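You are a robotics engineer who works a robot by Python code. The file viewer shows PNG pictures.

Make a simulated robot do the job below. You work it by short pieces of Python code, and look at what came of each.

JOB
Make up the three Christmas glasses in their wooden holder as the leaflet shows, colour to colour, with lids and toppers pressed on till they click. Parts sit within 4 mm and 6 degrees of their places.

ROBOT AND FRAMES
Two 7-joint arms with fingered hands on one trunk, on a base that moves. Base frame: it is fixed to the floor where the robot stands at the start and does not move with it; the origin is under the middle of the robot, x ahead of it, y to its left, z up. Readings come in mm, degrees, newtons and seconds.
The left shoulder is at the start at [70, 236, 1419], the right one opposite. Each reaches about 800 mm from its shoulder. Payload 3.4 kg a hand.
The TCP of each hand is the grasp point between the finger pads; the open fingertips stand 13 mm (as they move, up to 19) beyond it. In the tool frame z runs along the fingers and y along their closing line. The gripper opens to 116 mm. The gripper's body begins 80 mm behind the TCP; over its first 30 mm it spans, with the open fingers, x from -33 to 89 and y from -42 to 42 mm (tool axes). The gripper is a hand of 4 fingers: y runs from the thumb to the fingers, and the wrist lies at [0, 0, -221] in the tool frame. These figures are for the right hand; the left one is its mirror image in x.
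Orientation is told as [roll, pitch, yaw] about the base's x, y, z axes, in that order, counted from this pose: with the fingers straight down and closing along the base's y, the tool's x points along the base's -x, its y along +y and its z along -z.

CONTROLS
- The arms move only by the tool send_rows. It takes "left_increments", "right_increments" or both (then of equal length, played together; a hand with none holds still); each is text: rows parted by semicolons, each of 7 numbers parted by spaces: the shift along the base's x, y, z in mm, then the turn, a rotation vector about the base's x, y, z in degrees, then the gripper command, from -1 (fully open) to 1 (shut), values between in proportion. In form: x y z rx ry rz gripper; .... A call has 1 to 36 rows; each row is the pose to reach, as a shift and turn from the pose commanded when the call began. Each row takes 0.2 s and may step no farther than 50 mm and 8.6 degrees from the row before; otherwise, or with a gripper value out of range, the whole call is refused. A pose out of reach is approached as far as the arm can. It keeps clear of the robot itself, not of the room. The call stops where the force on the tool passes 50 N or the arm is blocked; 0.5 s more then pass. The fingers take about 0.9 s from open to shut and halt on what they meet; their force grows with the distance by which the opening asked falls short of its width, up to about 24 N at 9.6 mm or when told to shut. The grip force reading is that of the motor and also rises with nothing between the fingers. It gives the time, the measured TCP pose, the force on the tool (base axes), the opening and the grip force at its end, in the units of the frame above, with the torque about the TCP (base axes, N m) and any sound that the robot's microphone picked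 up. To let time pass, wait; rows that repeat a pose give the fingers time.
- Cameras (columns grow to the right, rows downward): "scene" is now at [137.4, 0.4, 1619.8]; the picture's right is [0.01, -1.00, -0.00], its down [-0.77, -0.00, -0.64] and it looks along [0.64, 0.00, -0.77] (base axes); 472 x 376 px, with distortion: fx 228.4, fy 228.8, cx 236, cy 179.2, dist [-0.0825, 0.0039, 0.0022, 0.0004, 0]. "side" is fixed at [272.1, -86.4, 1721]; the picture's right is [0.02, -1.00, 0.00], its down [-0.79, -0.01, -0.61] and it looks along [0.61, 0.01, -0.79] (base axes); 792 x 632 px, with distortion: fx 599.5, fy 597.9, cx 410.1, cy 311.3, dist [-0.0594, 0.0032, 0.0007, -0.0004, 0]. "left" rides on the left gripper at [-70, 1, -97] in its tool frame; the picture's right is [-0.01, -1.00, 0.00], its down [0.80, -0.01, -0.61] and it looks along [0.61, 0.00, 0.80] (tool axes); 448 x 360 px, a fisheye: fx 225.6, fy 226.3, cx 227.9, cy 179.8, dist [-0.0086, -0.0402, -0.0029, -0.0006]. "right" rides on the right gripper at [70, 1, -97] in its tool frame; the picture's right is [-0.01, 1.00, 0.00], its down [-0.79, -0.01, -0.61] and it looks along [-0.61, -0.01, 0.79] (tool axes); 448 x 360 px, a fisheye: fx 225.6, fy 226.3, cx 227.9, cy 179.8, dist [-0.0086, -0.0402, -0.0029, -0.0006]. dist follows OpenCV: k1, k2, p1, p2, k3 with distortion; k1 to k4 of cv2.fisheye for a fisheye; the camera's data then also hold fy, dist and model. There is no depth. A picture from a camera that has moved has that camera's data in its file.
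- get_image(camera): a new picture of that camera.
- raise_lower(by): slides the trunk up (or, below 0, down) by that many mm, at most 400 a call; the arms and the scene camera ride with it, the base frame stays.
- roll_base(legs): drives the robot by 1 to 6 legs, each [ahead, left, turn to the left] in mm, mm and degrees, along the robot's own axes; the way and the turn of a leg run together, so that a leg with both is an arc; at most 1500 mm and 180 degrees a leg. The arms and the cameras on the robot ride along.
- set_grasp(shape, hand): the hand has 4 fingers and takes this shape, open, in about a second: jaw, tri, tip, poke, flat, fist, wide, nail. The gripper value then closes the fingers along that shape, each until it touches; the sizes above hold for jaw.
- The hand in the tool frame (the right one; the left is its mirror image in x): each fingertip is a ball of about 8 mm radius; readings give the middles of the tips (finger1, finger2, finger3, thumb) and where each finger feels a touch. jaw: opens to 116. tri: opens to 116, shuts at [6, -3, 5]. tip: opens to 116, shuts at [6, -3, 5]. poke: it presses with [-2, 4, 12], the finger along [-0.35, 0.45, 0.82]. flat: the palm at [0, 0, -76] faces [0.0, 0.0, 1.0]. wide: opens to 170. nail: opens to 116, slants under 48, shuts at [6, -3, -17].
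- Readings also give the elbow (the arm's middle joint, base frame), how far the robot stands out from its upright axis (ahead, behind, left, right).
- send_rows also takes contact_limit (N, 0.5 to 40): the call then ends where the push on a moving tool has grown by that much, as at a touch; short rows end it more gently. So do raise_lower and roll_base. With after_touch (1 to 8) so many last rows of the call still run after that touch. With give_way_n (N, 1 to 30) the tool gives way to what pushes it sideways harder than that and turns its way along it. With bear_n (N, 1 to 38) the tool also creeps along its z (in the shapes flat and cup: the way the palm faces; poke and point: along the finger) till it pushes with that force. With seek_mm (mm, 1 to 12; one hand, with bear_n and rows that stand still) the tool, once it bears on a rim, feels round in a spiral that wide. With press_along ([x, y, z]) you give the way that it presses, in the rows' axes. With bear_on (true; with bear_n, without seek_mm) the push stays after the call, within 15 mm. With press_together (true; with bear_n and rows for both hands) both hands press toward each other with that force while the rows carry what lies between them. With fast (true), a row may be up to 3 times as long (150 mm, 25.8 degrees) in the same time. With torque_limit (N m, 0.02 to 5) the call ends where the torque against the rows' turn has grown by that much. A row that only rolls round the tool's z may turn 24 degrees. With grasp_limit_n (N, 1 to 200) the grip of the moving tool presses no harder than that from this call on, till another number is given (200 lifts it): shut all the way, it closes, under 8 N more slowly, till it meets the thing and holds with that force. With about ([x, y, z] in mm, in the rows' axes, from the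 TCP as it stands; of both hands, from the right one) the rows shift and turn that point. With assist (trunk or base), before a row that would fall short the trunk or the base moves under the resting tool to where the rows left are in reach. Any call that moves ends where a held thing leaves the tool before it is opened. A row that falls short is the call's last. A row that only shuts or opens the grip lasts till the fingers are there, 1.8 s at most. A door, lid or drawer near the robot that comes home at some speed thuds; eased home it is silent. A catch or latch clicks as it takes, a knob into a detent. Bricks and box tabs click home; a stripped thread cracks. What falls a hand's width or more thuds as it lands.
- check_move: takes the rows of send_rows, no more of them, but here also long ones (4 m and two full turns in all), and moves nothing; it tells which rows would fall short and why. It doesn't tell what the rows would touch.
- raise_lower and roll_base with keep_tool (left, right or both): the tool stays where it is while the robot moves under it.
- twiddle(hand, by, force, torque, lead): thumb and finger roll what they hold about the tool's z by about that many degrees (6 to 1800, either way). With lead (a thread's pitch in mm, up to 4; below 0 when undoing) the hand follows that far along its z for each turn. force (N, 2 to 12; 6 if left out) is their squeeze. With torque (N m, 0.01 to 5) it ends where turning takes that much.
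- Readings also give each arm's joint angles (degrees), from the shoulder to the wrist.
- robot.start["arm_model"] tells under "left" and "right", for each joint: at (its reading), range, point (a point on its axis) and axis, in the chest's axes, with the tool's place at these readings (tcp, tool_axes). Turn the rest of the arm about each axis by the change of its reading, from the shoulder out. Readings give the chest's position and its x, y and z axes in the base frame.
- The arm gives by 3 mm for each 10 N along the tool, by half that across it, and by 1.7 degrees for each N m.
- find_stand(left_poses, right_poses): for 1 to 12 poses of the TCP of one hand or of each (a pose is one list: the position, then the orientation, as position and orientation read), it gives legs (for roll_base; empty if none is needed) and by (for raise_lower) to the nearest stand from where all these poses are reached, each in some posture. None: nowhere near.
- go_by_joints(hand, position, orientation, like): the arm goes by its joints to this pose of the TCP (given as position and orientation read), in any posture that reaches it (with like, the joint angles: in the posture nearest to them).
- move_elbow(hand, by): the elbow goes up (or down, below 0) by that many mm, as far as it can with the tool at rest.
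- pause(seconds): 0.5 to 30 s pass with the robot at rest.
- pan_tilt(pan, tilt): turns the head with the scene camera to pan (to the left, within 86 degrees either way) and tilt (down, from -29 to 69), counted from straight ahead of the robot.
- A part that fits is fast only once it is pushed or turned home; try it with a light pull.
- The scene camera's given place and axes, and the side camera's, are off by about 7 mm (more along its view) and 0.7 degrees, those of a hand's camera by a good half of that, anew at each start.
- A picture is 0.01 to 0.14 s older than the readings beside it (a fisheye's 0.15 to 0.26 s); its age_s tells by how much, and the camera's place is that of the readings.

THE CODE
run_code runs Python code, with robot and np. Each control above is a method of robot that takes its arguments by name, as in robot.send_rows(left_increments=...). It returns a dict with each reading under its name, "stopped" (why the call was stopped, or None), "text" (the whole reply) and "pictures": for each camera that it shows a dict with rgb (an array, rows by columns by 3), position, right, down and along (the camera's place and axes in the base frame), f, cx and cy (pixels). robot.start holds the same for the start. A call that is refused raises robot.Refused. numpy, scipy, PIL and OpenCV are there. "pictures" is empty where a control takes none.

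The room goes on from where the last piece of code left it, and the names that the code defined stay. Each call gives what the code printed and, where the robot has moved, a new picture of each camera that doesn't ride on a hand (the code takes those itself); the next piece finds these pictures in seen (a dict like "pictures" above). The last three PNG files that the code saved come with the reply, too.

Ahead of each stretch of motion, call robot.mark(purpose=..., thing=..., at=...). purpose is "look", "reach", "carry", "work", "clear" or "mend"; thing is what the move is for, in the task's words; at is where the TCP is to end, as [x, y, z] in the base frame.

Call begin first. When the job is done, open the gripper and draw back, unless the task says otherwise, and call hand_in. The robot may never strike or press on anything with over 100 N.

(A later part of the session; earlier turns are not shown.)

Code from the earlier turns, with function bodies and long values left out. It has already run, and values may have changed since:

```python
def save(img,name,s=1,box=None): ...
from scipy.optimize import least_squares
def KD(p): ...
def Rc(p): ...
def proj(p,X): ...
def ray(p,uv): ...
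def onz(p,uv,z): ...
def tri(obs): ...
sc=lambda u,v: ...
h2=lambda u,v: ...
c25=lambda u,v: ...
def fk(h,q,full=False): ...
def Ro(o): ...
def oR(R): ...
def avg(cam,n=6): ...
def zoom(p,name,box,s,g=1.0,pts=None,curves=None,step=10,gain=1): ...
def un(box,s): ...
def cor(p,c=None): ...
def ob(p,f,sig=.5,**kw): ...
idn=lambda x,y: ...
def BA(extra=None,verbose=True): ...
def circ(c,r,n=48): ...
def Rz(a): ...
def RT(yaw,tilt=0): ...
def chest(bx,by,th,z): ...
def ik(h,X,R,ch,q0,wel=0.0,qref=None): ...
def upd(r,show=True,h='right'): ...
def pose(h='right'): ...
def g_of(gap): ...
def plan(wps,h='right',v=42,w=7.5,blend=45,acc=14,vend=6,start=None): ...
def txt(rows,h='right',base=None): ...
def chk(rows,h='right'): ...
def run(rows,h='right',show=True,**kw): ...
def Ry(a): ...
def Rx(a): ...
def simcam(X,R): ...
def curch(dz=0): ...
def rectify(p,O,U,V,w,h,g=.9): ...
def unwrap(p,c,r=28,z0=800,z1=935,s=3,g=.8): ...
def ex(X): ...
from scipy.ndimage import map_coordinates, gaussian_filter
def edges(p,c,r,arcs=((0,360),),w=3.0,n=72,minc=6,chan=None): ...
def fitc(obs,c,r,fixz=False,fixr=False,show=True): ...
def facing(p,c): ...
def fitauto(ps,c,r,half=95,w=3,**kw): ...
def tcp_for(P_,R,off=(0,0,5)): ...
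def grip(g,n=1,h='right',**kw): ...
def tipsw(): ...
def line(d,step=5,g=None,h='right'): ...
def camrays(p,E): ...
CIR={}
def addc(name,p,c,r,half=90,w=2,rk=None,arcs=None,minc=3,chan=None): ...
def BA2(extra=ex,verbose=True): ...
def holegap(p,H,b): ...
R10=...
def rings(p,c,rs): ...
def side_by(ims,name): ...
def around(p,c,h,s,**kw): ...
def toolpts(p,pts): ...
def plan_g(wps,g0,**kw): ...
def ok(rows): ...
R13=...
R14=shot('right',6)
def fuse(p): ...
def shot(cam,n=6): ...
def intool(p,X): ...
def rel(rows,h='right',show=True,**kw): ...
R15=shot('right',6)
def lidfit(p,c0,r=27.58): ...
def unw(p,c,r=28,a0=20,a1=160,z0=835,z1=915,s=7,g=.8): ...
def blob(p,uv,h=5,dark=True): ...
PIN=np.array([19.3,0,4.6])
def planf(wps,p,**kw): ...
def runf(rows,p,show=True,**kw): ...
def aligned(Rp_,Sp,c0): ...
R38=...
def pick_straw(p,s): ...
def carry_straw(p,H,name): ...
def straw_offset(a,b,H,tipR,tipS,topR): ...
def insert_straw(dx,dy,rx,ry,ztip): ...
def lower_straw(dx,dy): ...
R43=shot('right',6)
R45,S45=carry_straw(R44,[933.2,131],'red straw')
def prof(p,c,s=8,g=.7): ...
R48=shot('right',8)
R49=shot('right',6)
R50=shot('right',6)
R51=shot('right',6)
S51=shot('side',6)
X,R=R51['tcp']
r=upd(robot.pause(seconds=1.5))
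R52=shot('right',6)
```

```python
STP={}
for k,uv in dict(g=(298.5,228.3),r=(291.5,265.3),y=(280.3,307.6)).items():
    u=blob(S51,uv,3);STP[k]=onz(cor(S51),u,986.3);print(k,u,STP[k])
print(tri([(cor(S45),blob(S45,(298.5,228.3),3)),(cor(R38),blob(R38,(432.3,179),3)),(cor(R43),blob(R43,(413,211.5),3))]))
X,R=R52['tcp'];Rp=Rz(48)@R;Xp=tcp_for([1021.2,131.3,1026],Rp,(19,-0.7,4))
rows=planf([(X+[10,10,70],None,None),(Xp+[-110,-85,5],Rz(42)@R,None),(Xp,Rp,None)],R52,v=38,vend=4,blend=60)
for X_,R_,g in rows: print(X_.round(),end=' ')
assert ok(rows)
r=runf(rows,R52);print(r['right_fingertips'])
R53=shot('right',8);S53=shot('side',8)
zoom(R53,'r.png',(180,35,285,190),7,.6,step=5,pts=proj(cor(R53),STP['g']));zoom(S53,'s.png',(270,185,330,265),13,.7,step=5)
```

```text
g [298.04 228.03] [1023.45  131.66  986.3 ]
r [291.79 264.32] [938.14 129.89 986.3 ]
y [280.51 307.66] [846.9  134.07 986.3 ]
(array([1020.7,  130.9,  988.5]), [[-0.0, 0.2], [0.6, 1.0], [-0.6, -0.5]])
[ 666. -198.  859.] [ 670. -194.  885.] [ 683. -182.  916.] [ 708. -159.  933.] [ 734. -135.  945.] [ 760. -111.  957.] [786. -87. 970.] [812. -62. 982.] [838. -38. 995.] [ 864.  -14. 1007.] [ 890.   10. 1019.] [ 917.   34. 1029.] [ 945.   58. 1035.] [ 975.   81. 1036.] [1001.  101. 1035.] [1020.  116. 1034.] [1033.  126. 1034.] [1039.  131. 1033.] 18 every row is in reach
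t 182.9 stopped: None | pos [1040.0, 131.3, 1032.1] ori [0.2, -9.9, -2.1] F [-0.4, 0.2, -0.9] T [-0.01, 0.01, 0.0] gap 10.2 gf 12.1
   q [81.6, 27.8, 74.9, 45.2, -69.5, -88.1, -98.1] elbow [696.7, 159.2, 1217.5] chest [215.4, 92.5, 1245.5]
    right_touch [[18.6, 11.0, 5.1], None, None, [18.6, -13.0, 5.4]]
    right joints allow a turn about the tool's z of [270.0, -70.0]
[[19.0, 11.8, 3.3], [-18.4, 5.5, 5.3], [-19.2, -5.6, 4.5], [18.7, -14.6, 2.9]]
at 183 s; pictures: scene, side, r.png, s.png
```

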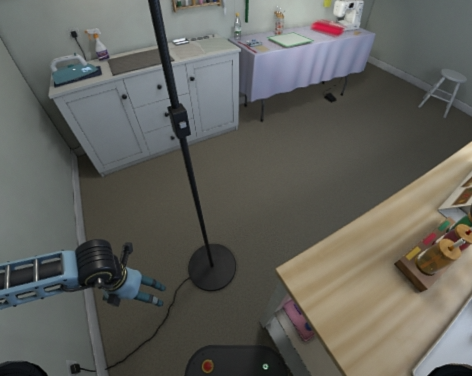

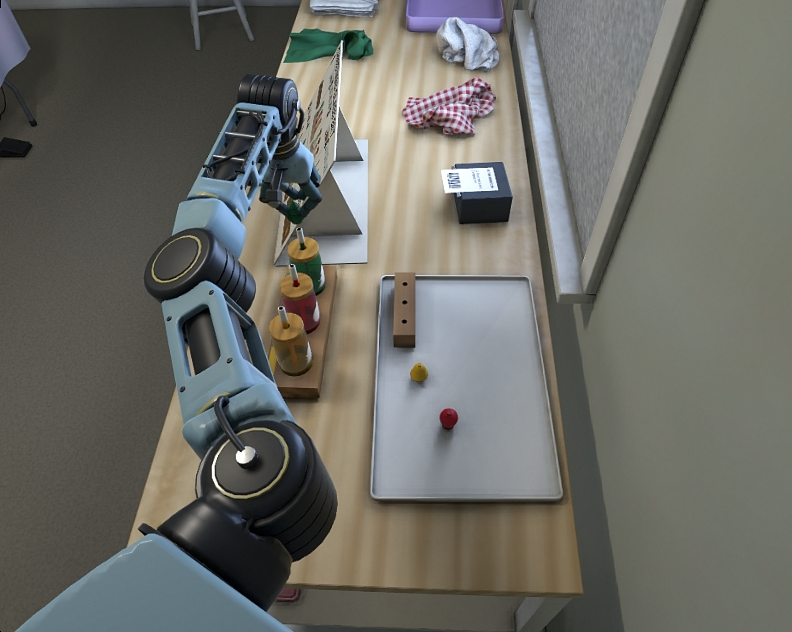

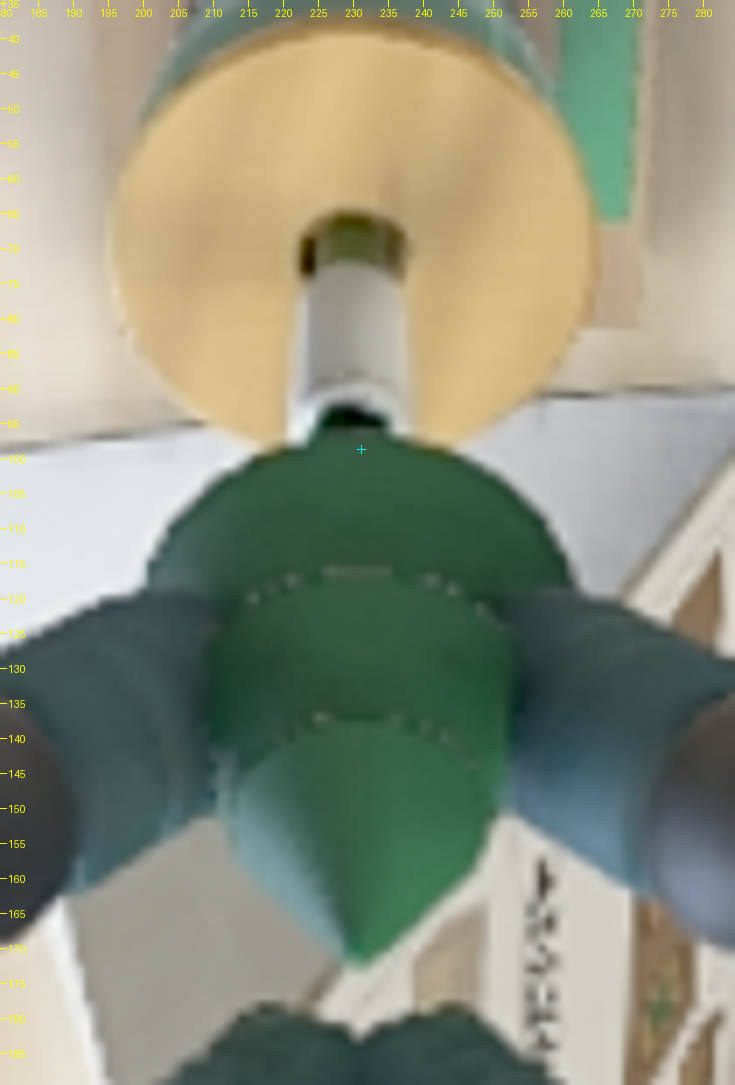

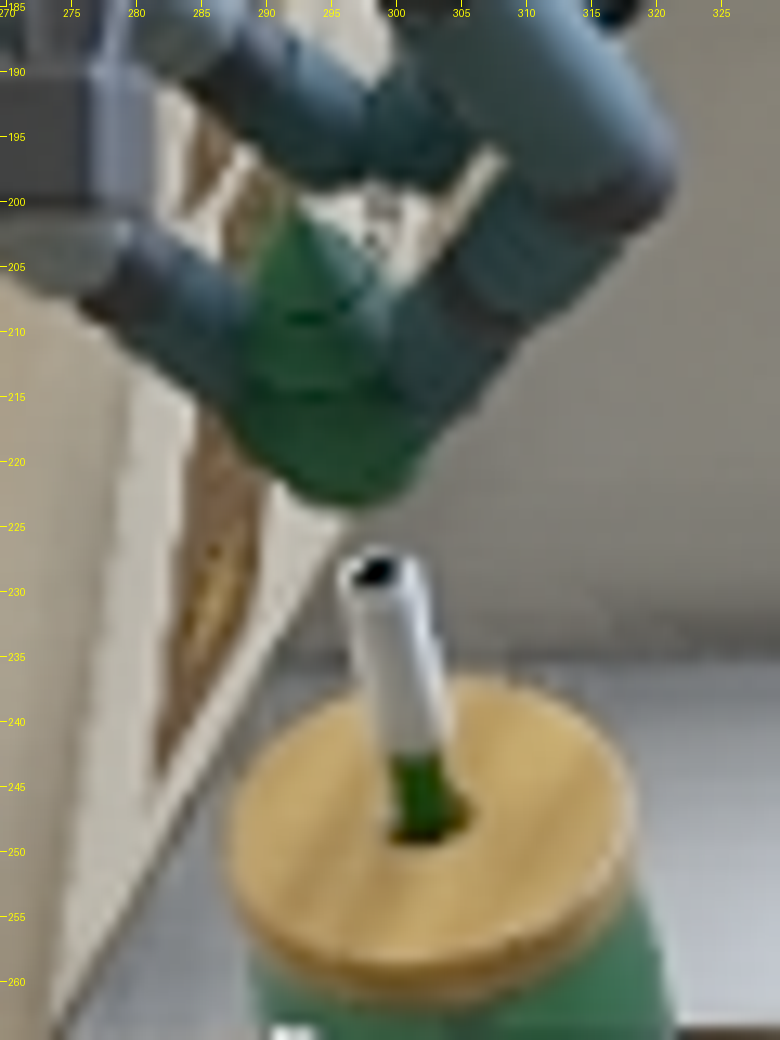

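```python
def ringpts(c,ax,h,r,n=120):
    ax=ax/np.linalg.norm(ax);e1=np.cross(ax,[0,1,0.]);e1/=np.linalg.norm(e1);e2=np.cross(ax,e1);a=np.linspace(0,2*np.pi,n,endpoint=False)
    return c+ax*h+r*(np.cos(a)[:,None]*e1+np.sin(a)[:,None]*e2)
def ext(pc,c,ax,h,r):
    K=proj(pc,ringpts(c,ax,h,r));return dict(t=K[:,1].min(),b=K[:,1].max(),l=K[:,0].min(),r=K[:,0].max(),m=(K[:,0].min()+K[:,0].max())/2)
Z=np.array([0,0,1.])
M49=[(0,'t',98.3),(0,'l',203),(0,'r',267.5),(1,'t',121.2),(1,'l',209.3),(1,'r',261.5),(2,'t',143),(2,'l',217.7),(2,'r',254.5),(3,'b',180.3),(3,'m',236.4)]
M48=[(0,'t',66.3),(0,'l',207.7),(0,'r',254.3),(1,'t',79),(2,'t',90.5),(2,'b',112.8),(3,'m',231.6)]
def res(x):
    H=[(x[4],x[5]),(x[6],x[7]),(x[8],x[9]),(x[10],.4)];o=[]
    for p,M,c in((R49,M49,x[:2]),(R48,M48,x[2:4])):
        o+=[ext(cor(p),np.array([*c,806]),Z,*H[i])[k]-v for i,k,v in M]
    return o+list((x[:2]-x[2:4])/1.5)+[(x[4]-11)/3,(x[10]-44)/1.5]
s=least_squares(res,[652.5,-185.9,652.5,-185.9,11,15.5,22,11.5,31,7.5,44]);print(s.x,np.round(s.fun,1))
TREE=[(s.x[4],s.x[5]),(s.x[6],s.x[7]),(s.x[8],s.x[9]),(s.x[10],.4)]
hole,Ra,Sa=aligned(R53,S53,[1021,132,939.8])
def fitpose(H,MM,c0,prior=4):
    def res(x):
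        ax=np.array([np.tan(np.radians(x[3])),np.tan(np.radians(x[4])),1.])
        return [(ext(pc,x[:3],ax,*H[i])[k]-v)/w for pc,M,w in MM for i,k,v in M]+[x[3]/prior,x[4]/prior]
    s=least_squares(res,[*c0,0,0]);print('base',s.x[:3].round(1),'lean',s.x[3:].round(1),np.round(s.fun,1));return s.x
MR=[(0,'t',96.0),(0,'l',200.2),(0,'r',262.3),(1,'t',116),(2,'t',137),(3,'b',172.8),(3,'m',231)]
MS=[(0,'b',223.6),(1,'b',215),(2,'b',209),(3,'t',199.8),(3,'m',292),(0,'m',295.3)]
x=fitpose(TREE,[(Ra,MR,.5),(Sa,MS,.7)],[1021,131,1008]);x1=fitpose(TREE,[(Ra,MR,.5)],[1021,131,1008])
st,e=tri([(Ra,(229.8,96.8)),(Sa,(298.2,228.3))]);print('straw top',st,e,onz(Ra,(229.8,96.8),987))
```

```text
[ 652.51 -185.01  652.73 -186.22    9.64   15.88   22.37   11.64   31.85    7.65   44.26] [ 0.3 -0.5 -0.3  0.1  0.1  0.1 -0.1 -0.1 -0.  -0.1  0.4 -0.3  0.1 -0.  -0.3  0.2  0.   0.1 -0.1  0.8 -0.5  0.2]
c [1021.8  131.3  939.8] r 27.58 n 59 med 0.38
c [1021.6  130.1  939.8] r 27.58 n 37 med 0.11
base [1022.5  131.6 1007.3] lean [-0.9 -0.5] [-0.9 -0.6  0.7  1.4 -0.2 -0.6  0.3 -2.  -0.   0.2  0.7  1.5  1.  -0.2 -0.1]
base [1022.6  131.6 1007.2] lean [-0.9 -0.5] [-0.8 -0.6  0.5  1.6 -0.1 -0.7  0.  -0.2 -0.1]
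straw top [1020.3  131.2  989.3] [[0.6, -0.4], [0.2, -0.1]] [1021.7   130.85  987.  ]
at 183 s; pictures: none, as the robot has not moved
```

```python
robot.mark(purpose='work',thing='green topper: press on till it clicks',at=[1038,131,1000])
r=rel([(-1.3,-0.4,-4,1),(-1.3,-0.4,-9,1),(-1.3,-0.4,-14,1)]+[(-1.3,-0.4,-17.5-3*i,1) for i in range(9)],contact_limit=6)
print(r['right_fingertips'])
R54=shot('right',8);S54=shot('side',8);print(R54['tcp'][0]-R53['tcp'][0])
zoom(R54,'r.png',(180,35,285,190),6,.6,step=5);zoom(S54,'s.png',(270,195,330,275),12,.7,step=5)
```

```text
t 185.8 stopped: stopped in row 12 (right hand): the force on the tool changed by as much as was asked; the commanded pose now lies on the row's line, as far along as the tool got | pos [1037.8, 130.4, 1001.1] ori [0.1, -9.7, -2.0] F [-0.3, 0.4, 1.2] T [0.07, 0.05, 0.0] gap 10.2 gf 11.3
   q [79.4, 27.1, 79.1, 45.4, -70.5, -84.7, -98.5] elbow [696.4, 156.4, 1207.2] chest [214.6, 92.2, 1242.2]
    right_touch [[17.7, 10.4, 4.4], None, None, [18.5, -13.2, 5.4]]
    right joints allow a turn about the tool's z of [270.0, -70.0]
    heard snap
    stopped in row 12 (right hand) the force on the tool changed by as much as was asked; the commanded pose now lies on the row's line, as far along as the tool got
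[[19.0, 11.8, 3.3], [-18.4, 5.5, 5.3], [-19.2, -5.6, 4.5], [18.7, -14.6, 2.9]]
[ -1.8   -0.42 -31.6 ]
at 186 s; pictures: scene, side, r.png, s.png
```

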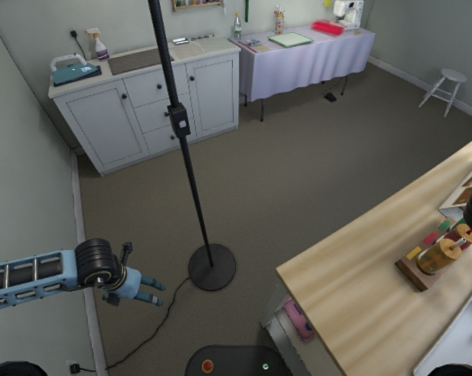

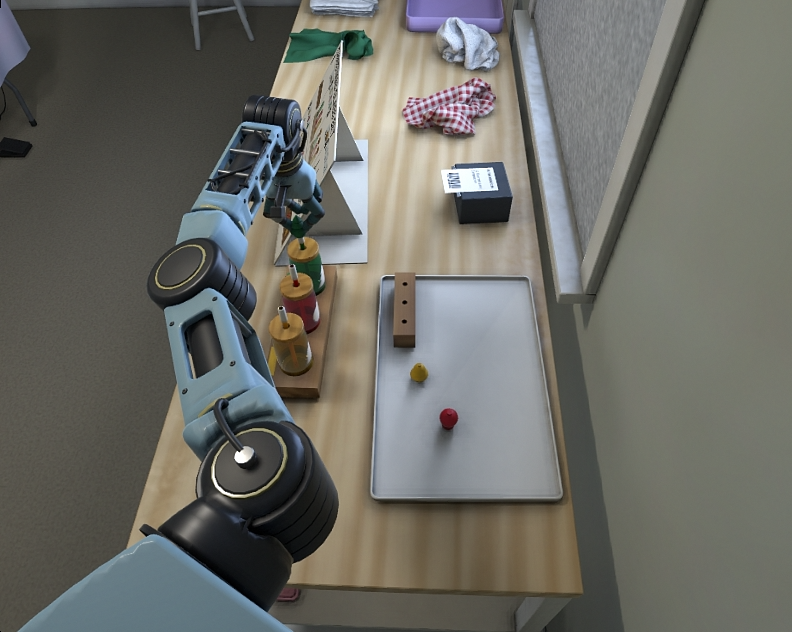

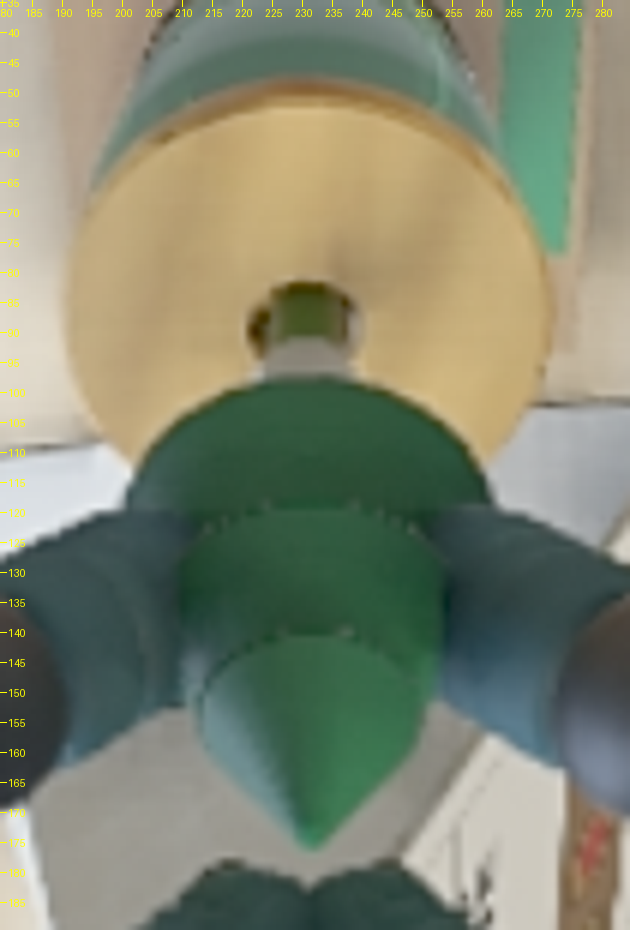

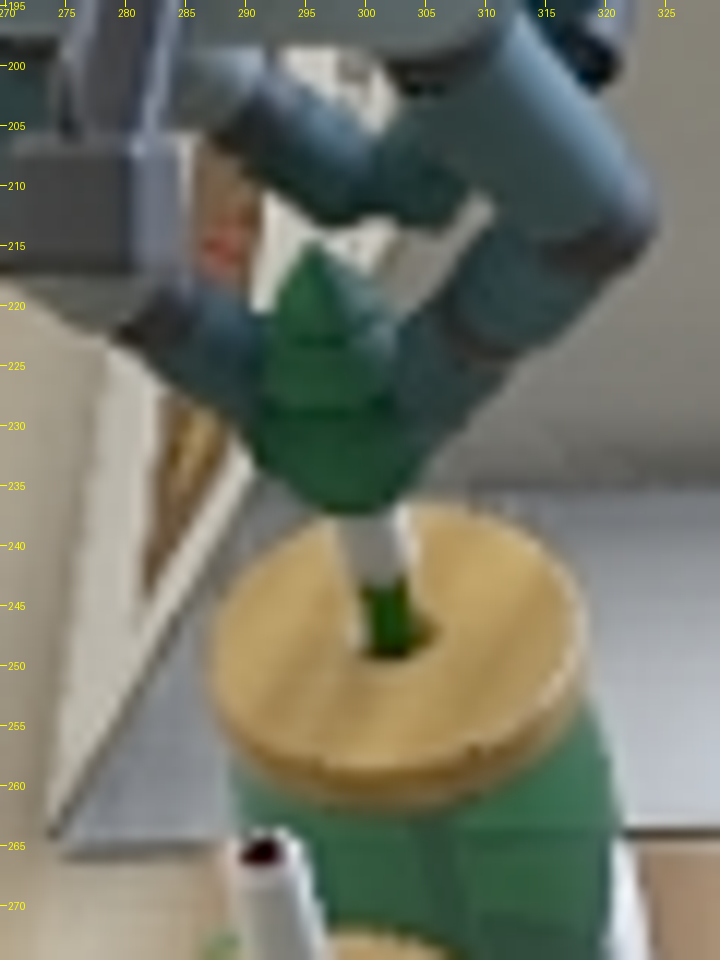

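```python
robot.mark(purpose='work',thing='green topper: check with a light pull',at=[1038,131,1008])
r=rel([(0,0,4,1),(0,0,8,1),(0,0,8,1)])
R55=shot('right',4);S55=shot('side',6)
side_by([zoom(S54,None,(280,205,320,262),13,.7,step=5),zoom(S55,None,(280,205,320,262),13,.7,step=5)],'a.png')
save(np.vstack([unw(R38,[1021,131],a0=200,a1=340),unw(R43,[1021,131],a0=200,a1=340),unw(R43,[934.5,130.3],a0=200,a1=340)]),'u1.png')
```

```text
t 186.6 stopped: None | pos [1038.1, 129.6, 1006.9] ori [0.1, -10.0, -2.1] F [-1.3, 0.3, -0.4] T [0.01, 0.01, 0.0] gap 10.2 gf 12.1
   q [80.0, 27.0, 78.4, 45.7, -70.7, -85.3, -98.6] elbow [694.7, 161.2, 1208.6] chest [214.2, 92.2, 1242.2]
    right_touch [[18.0, 12.4, 4.8], None, None, [18.0, -13.4, 6.1]]
    right joints allow a turn about the tool's z of [270.0, -70.0]
at 187 s; pictures: scene, side, a.png, u1.png
```

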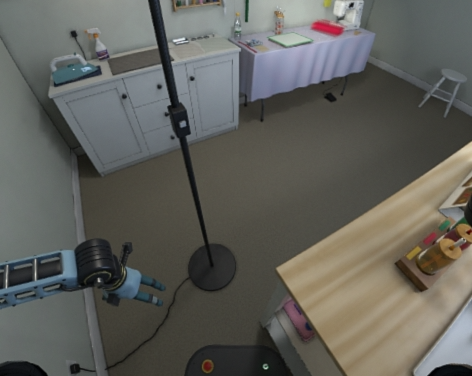

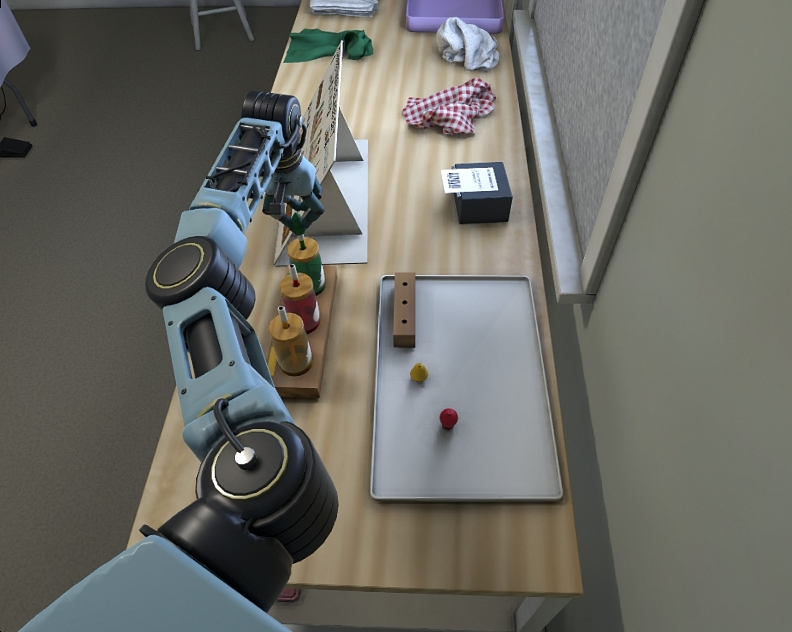

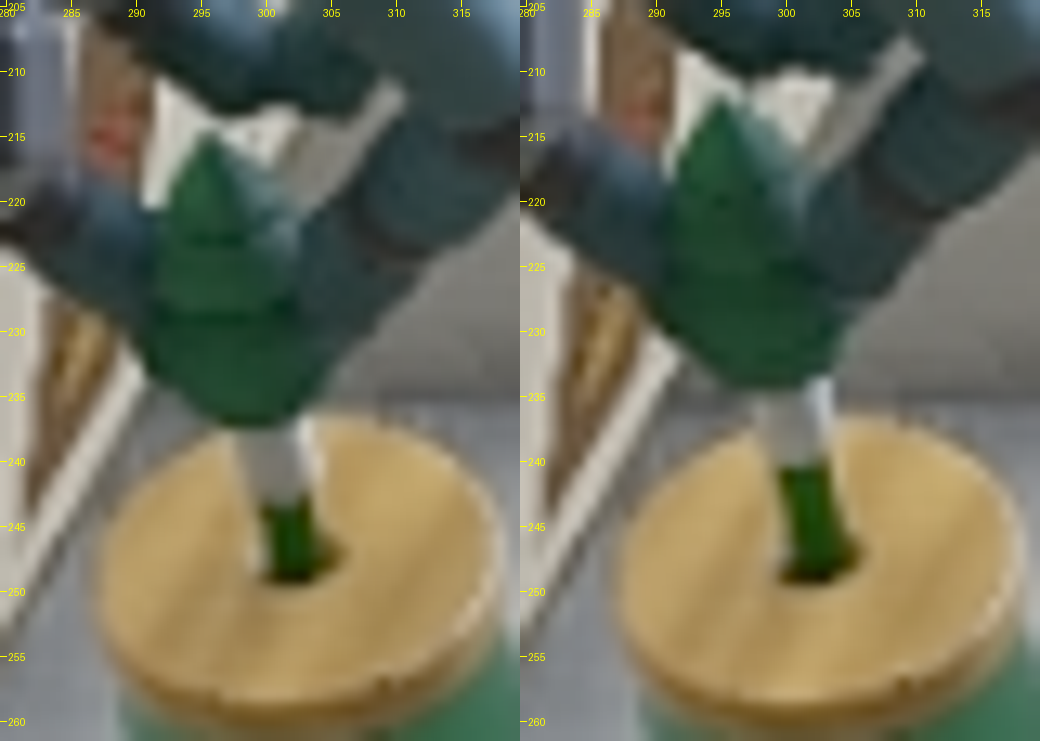

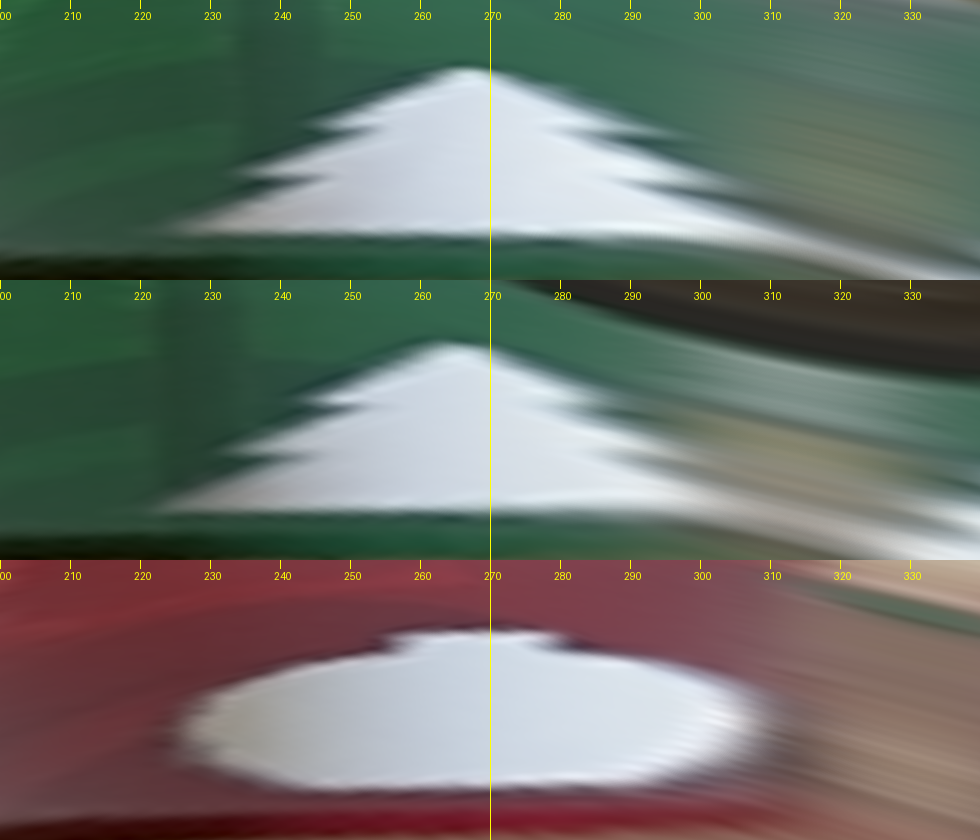

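```python
def motif_az(p,c,a0=215,a1=325,r=28.0,zs=(862,893)):
    a=np.radians(np.arange(a0,a1,.25));out=[]
    for z in np.arange(*zs,2):
        X=np.stack([c[0]+r*np.cos(a),c[1]+r*np.sin(a),z+0*a],-1);m=proj(cor(p),X)
        v=np.min([map_coordinates(np.asarray(p['rgb'],float)[...,k],[m[:,1],m[:,0]],order=1) for k in range(3)],0)
        w=v>(v.max()+np.percentile(v,10))/2
        if w.any() and not w[0] and not w[-1]: out.append(np.degrees(a[w].min()+a[w].max())/2)
    return np.median(out),len(out)
for n in('R32','R38','R43'):
    p=globals()[n];c,_=fitauto([p],[1021,131.5,939.8],27.58,half=180 if n=='R32' else 70,fixr=True,fixz=True)
    hc=fitc([(p,edges(p,[1021,131.3,836.8],29.8,[(215,325)],w=2))],[1021,131.3,836.8],29.8,fixr=True,fixz=True)[0]
    print(n,'by lid',motif_az(p,c),'by hole',motif_az(p,hc))
for n in('R32','R38','R43'):
    p=globals()[n]
    hc=fitc([(p,edges(p,[933,132,836.8],29.8,[(215,325)],w=2))],[933,132,836.8],29.8,fixr=True,fixz=True)[0]
    print('red',n,motif_az(p,hc))
print(np.degrees(np.arctan2(*(CIR['chg'][0]-CIR['chy'][0])[[1,0]])))
```

```text
c [1021.6  133.6  939.8] r 27.58 n 70 med 0.36
c [1020.1  132.9  836.8] r 29.80 n 23 med 0.08
R32 by lid (np.float64(266.125), 16) by hole (np.float64(268.3125), 16)
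c [1020.   129.4  939.8] r 27.58 n 27 med 0.19
c [1019.9  130.2  836.8] r 29.80 n 19 med 0.07
R38 by lid (np.float64(268.0), 16) by hole (np.float64(269.0), 16)
c [1020.6  131.7  939.8] r 27.58 n 24 med 0.12
c [1019.2  131.1  836.8] r 29.80 n 20 med 0.07
R43 by lid (np.float64(268.25), 16) by hole (np.float64(269.6875), 16)
c [932.6 133.1 836.8] r 29.80 n 19 med 0.12
red R32 (np.float64(278.625), 16)
c [933.5 130.5 836.8] r 29.80 n 23 med 0.08
red R38 (np.float64(274.3125), 16)
c [932.5 131.6 836.8] r 29.80 n 20 med 0.12
red R43 (np.float64(274.25), 14)
-0.5941906564335958
at 187 s; pictures: none, as the robot has not moved
```

```python
r=rel([(0,0,-3,1),(0,0,-6,1)])
X,R=pose();Rt=RT(-36,10);Xt=tcp_for([745.3,-133,829],Rt,PIN)
rows=plan_g([(X+[0,0,52],None,None),((930,0,1040),RT(-18,10),None),(Xt+[14,10,88],Rt,None),(Xt+[0,0,45],None,None)],g_of(46),blend=35)
for X_,R_,g in rows: print(X_.round(),end=' ')
assert ok(rows)
robot.mark(purpose='clear',thing='green topper',at=(X+[0,0,52]).round().tolist())
r=grip(g_of(46))
robot.mark(purpose='reach',thing='red topper',at=Xt.round().tolist())
r=run(rows);R56=shot('right',8);S56=shot('side',8)
def sphere(p,c,r=15.,arc=(0,360)):
    pc=cor(p);c=np.array(c,float)
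    for it in range(3):
        d=c-pc['position'];D=np.linalg.norm(d);d/=D;e1=np.cross(d,[0,0,1.]);e1/=np.linalg.norm(e1);e2=np.cross(e1,d);al=np.arcsin(r/D)
        img=gaussian_filter(np.asarray(p['rgb'],float)@[1,-.5,-.5],.5);rays=[]
        for a in np.radians(np.arange(0,360,10)):
            if not any((np.degrees(a)-a0)%360<=a1-a0 for a0,a1 in arc): continue
            ss=al*np.linspace(.8,1.2,81);dd=np.cos(ss)[:,None]*d+np.sin(ss)[:,None]*(np.cos(a)*e1+np.sin(a)*e2)
            m=proj(pc,pc['position']+dd*D);v=map_coordinates(img,[m[:,1],m[:,0]],order=1);i=np.argmin(np.gradient(v));rays.append(dd[i])
        rays=np.array(rays)
        s=least_squares(lambda c:np.linalg.norm(np.cross(rays,c-pc['position']),axis=1)-r,c,loss='soft_l1',f_scale=.2);c=s.x
    print('sphere',c.round(1),np.median(np.abs(s.fun)).round(2));return c
AR=[(-40,60),(120,220)]
c56=sphere(R56,[745.3,-133,829],15,AR)
for p in (R10,R13,R14,R15): sphere(p,[745.3,-133,829],15,AR)
zoom(R56,'r.png',(170,50,300,160),7,.7,pts=proj(cor(R56),c56))
zoom(S56,'s.png',(270,195,330,275),8,.7,step=5)
```

```text
t 187.4 stopped: None | pos [1037.8, 132.3, 1000.3] ori [0.1, -9.9, -2.1] F [0.2, -0.5, -0.4] T [0.05, 0.03, 0.02] gap 10.2 gf 11.9
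   q [79.3, 26.9, 78.8, 45.7, -70.3, -84.8, -98.5] elbow [693.2, 155.9, 1204.9] chest [214.5, 92.2, 1242.3]
    right_touch [[17.5, 11.9, 4.7], None, None, [18.9, -12.9, 5.9]]
    right joints allow a turn about the tool's z of [270.0, -70.0]
[1038.  132. 1013.] [1037.  131. 1038.] [1016.  105. 1050.] [ 990.   73. 1047.] [ 964.   42. 1044.] [ 938.   10. 1039.] [ 911.  -17. 1026.] [ 883.  -40. 1006.] [856. -63. 986.] [829. -86. 966.] [ 802. -109.  946.] [ 781. -128.  928.] [ 769. -138.  908.] [ 763. -142.  891.] [ 760. -144.  882.] 15 every row is in reach
t 188.6 stopped: None | pos [1037.8, 132.3, 1000.4] ori [0.1, -10.0, -2.1] F [0.0, -0.4, 0.0] T [0.0, 0.0, -0.04] gap 45.9 gf 0.0
   q [79.3, 26.9, 78.8, 45.7, -70.3, -84.8, -98.5] elbow [693.2, 155.9, 1204.9] chest [214.4, 92.2, 1242.3]
    right_mean force [0.16, -0.08, -0.1]
    right joints allow a turn about the tool's z of [270.0, -70.0]
t 192.7 stopped: None | pos [760.1, -144.2, 883.8] ori [0.1, -9.8, -36.1] F [0.1, -0.2, 0.5] T [0.01, 0.01, 0.02] gap 45.5 gf 0.1
   q [62.3, 17.4, 113.9, 118.1, -52.8, -83.4, -135.0] elbow [654.4, 169.0, 1116.7] chest [213.5, 91.1, 1241.5]
    right joints allow a turn about the tool's z of [330.0, -140.0]
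sphere [ 746.2 -131.6  831. ] 0.09
sphere [ 745.8 -132.6  830.2] 0.2
sphere [ 746.3 -134.8  829.3] 0.13
sphere [ 745.5 -132.8  828.1] 0.17
sphere [ 746.7 -132.4  830.8] 0.18
at 193 s; pictures: scene, side, r.png, s.png
```

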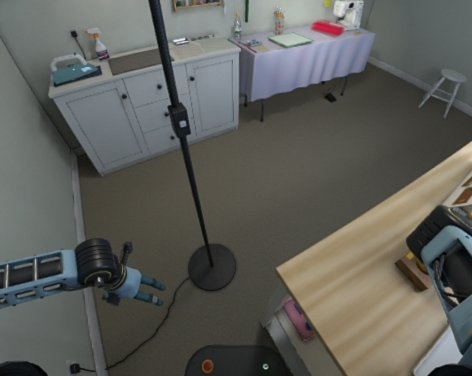

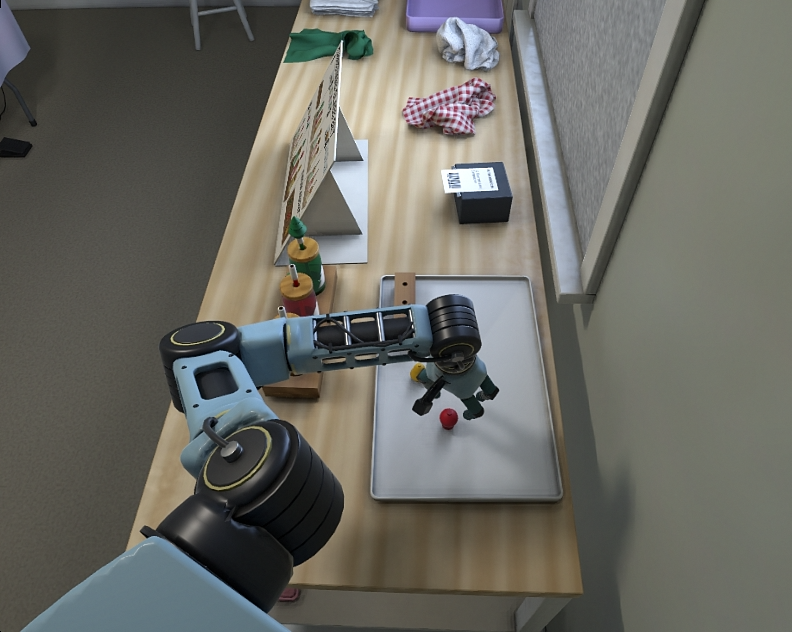

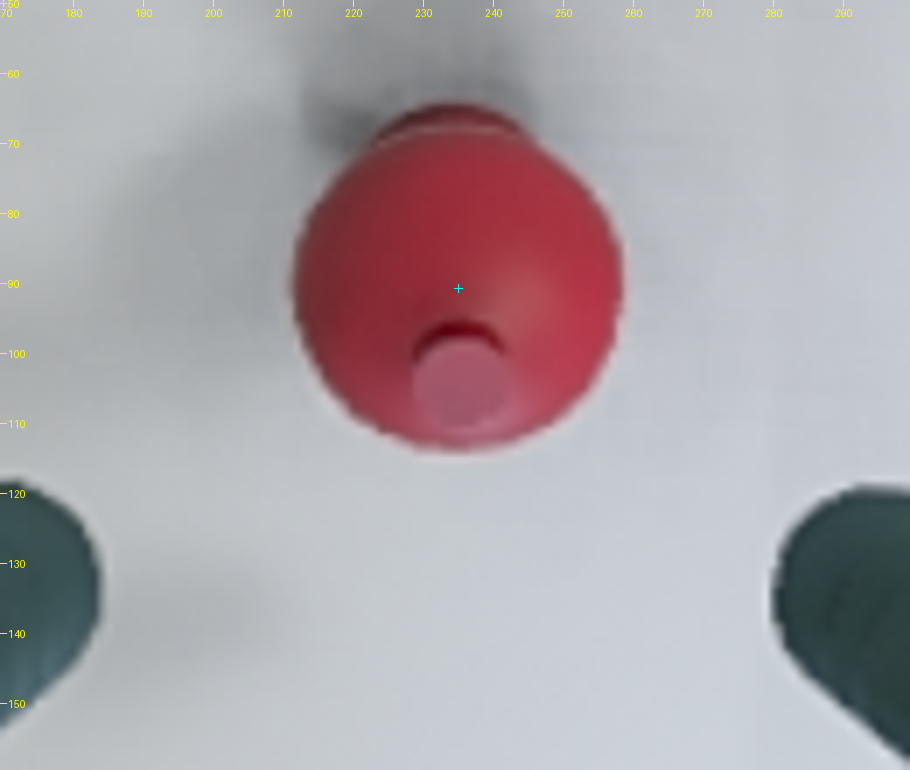

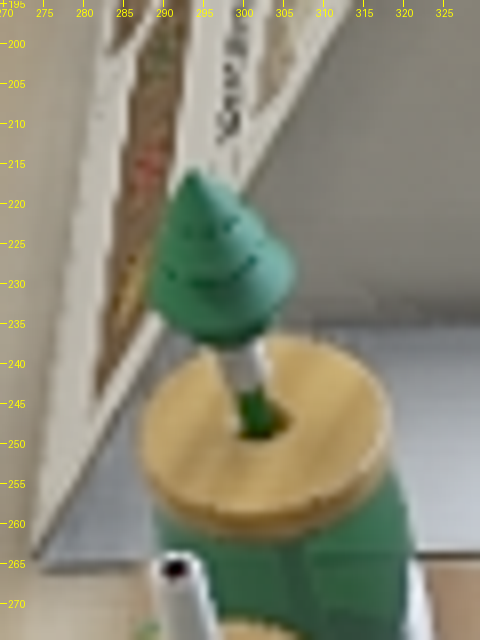

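```python
X,R=R56['tcp'];d=np.array([746.2,-131.8,830.0])-(X+R@PIN);print(d)
r=rel([(d[0]*min(1,f*1.6),d[1]*min(1,f*1.6),d[2]*f,g_of(g)) for f,g in((.25,44),(.56,44),(.82,42),(.96,40),(1,40))])
R57=shot('right',4);X,R=R57['tcp'];c57=sphere(R57,[746.2,-131.8,830.3],15,AR);o=intool(R57,c57)-PIN;print('ball - pinch in tool',o)
dw=R@o
if np.abs(o).max()<4:
    r=rel([(*dw,g_of(36)),(*dw,1),(*dw,1)],grasp_limit_n=10);print(r['right_fingertips'])
    R58=shot('right',4);c58=sphere(R58,c57,15,[(30,70),(110,150),(215,325)]);print(intool(R58,c58))
    side_by([zoom(R57,None,(185,85,280,190),6,.7),zoom(R58,None,(185,85,280,190),6,.7)],'a.png')
```

```text
[  0.95   2.08 -45.89]
t 194.1 stopped: None | pos [759.6, -142.6, 837.3] ori [0.1, -9.8, -36.1] F [0.9, -0.1, -1.0] T [0.01, 0.0, -0.02] gap 39.8 gf 0.0
   q [60.1, 17.1, 120.4, 112.8, -48.6, -77.1, -134.3] elbow [647.8, 169.4, 1104.0] chest [213.5, 91.1, 1241.9]
    right joints allow a turn about the tool's z of [360.0, -140.0]
sphere [ 744.9 -132.2  828.9] 0.07
ball - pinch in tool [0.26 0.22 0.13]
t 195.5 stopped: None | pos [760.9, -143.2, 837.9] ori [0.1, -9.8, -36.0] F [-0.6, -1.1, 0.2] T [-0.01, 0.01, 0.0] gap 24.5 gf 0.0
   q [60.1, 17.0, 120.4, 112.8, -48.6, -77.0, -134.1] elbow [647.5, 167.0, 1103.8] chest [213.5, 91.1, 1241.9]
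    right_mean force [-0.32, 0.01, 0.46]
    right joints allow a turn about the tool's z of [360.0, -140.0]
[[18.9, 22.1, 5.2], [-19.0, 11.0, 5.0], [-19.1, -11.8, 3.5], [19.1, -24.5, 4.0]]
sphere [ 740.6 -129.3  836.8] 0.39
[24.02 -1.03 -2.83]
at 196 s; pictures: scene, side, a.png
```

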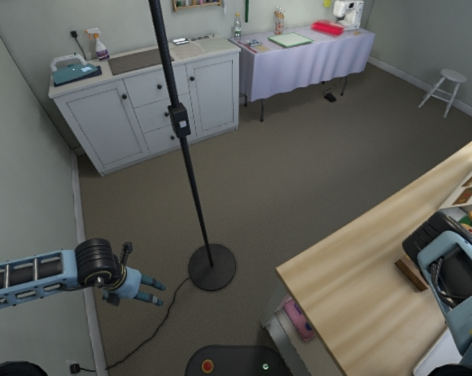

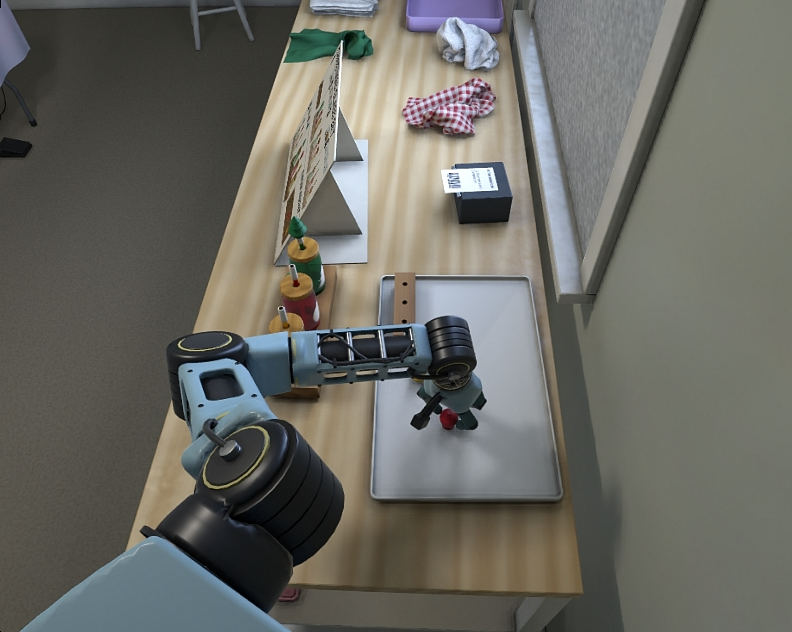

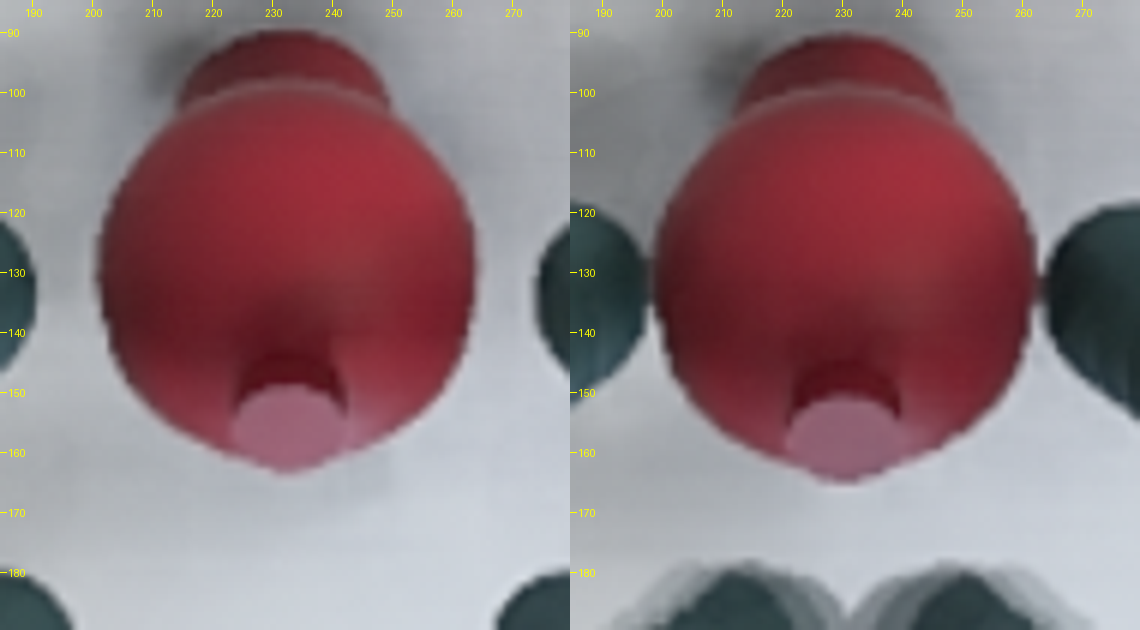

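```python
r=upd(robot.pause(seconds=0.5));print(r['right_fingertips'])
R58=shot('right',4)
side_by([zoom(R57,None,(185,85,280,190),6,.7),zoom(R58,None,(185,85,280,190),6,.7)],'a.png')
```

```text
t 196.6 stopped: None | pos [760.9, -143.1, 837.9] ori [0.1, -9.8, -36.0] F [-0.8, 0.0, -1.1] T [-0.02, 0.0, -0.01] gap 18.0 gf 10.0
   q [60.1, 17.0, 120.4, 112.8, -48.7, -77.0, -134.1] elbow [647.5, 167.0, 1103.8] chest [213.5, 91.1, 1241.9]
    right_mean force [0.3, 0.06, 0.27]
    right_touch [[18.9, 14.4, 5.4], None, None, [18.4, -16.0, 5.4]]
[[19.0, 20.1, 4.4], [-19.2, 4.8, 4.2], [-19.0, -6.0, 3.9], [19.3, -22.1, 4.1]]
at 197 s; pictures: scene, side, a.png
```

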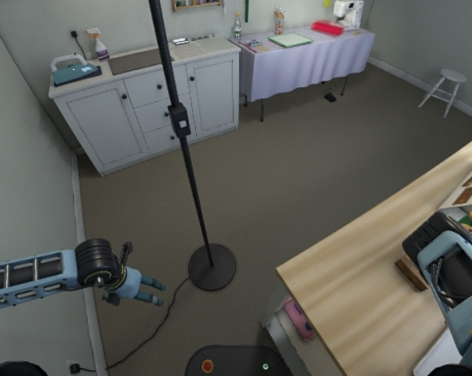

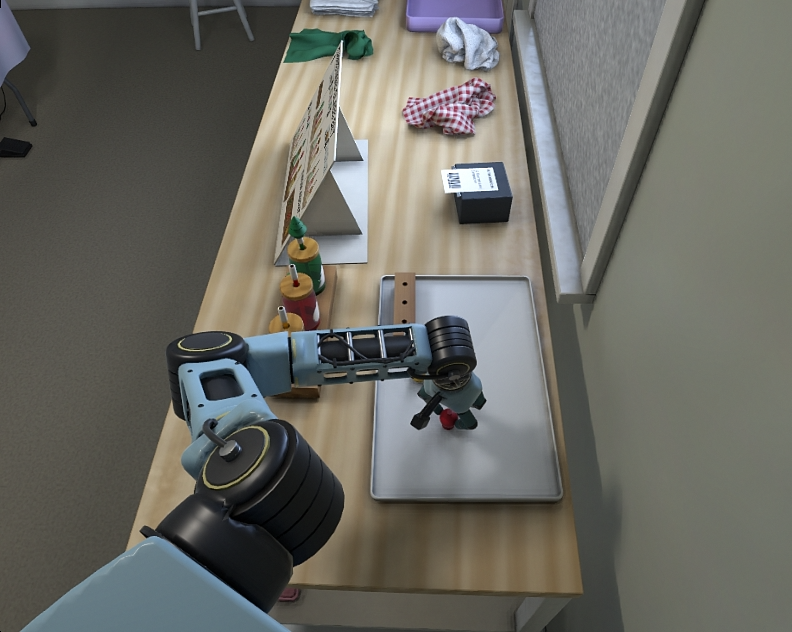

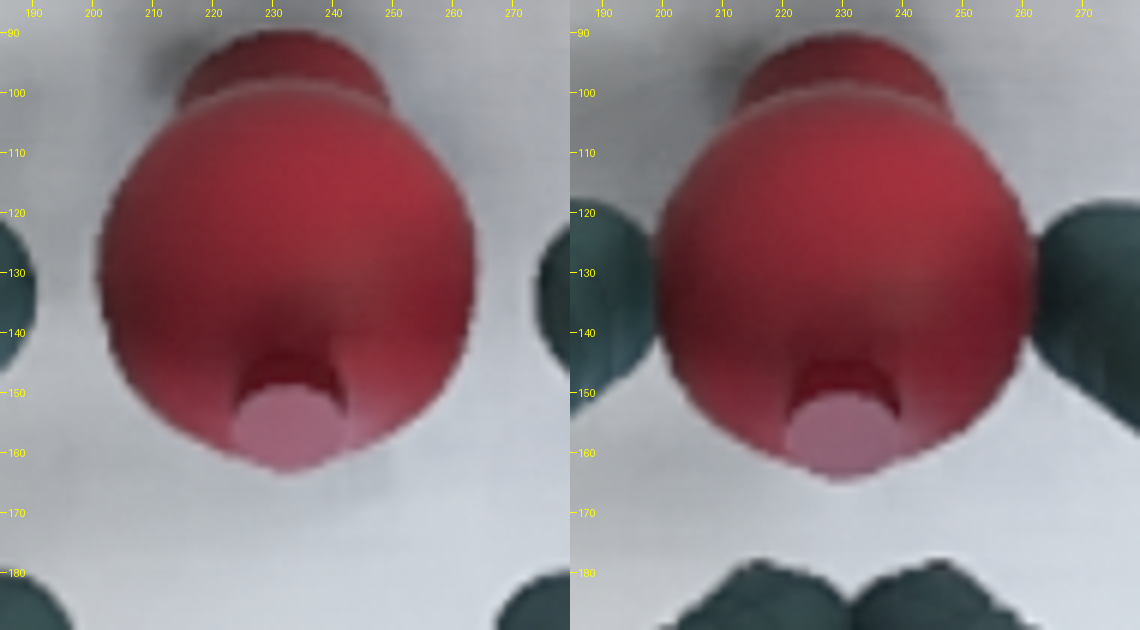

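```python
X,R=R58['tcp'];BT=np.array([19.1,-0.9,4.3]);Rp=Rz(34)@R;Xp=tcp_for([936,130.3,1033],Rp,BT)
rows=planf([(X+[6,8,70],None,None),(Xp+[-50,-85,2],Rz(29)@R,None),(Xp,Rp,None)],R58,v=38,vend=4,blend=60)
for X_,R_,g in rows: print(X_.round(),end=' ')
assert ok(rows)
robot.mark(purpose='carry',thing='red topper',at=(Xp-[0,0,31]).round().tolist())
r=runf(rows,R58);print(r['right_fingertips'])
R59=shot('right',8);S59=shot('side',8)
zoom(R59,'r.png',(180,35,285,175),7,.6,step=5);zoom(S59,'s.png',(262,222,322,302),13,.7,step=5)
```

```text
[ 762. -141.  851.] [ 764. -138.  878.] [ 774. -125.  911.] [ 792. -101.  933.] [812. -75. 952.] [832. -49. 972.] [852. -23. 991.] [ 871.    3. 1011.] [ 891.   29. 1028.] [ 912.   60. 1039.] [ 929.   88. 1042.] [ 942.  109. 1041.] [ 950.  124. 1041.] [ 954.  131. 1041.] 14 every row is in reach
t 199.9 stopped: None | pos [953.7, 131.9, 1039.1] ori [0.0, -10.2, -2.0] F [-0.1, -1.0, -0.4] T [0.01, 0.03, 0.0] gap 17.2 gf 9.4
   q [78.9, 6.2, 77.0, 82.9, -72.8, -93.2, -113.5] elbow [632.7, 237.2, 1199.8] chest [214.5, 92.3, 1243.2]
    right_touch [[18.9, 14.0, 5.1], None, None, [19.9, -16.8, 5.0]]
    right joints allow a turn about the tool's z of [280.0, -60.0]
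[[19.2, 18.7, 4.1], [-19.3, 5.2, 5.0], [-19.0, -5.9, 5.8], [19.3, -22.1, 4.1]]
at 200 s; pictures: scene, side, r.png, s.png
```

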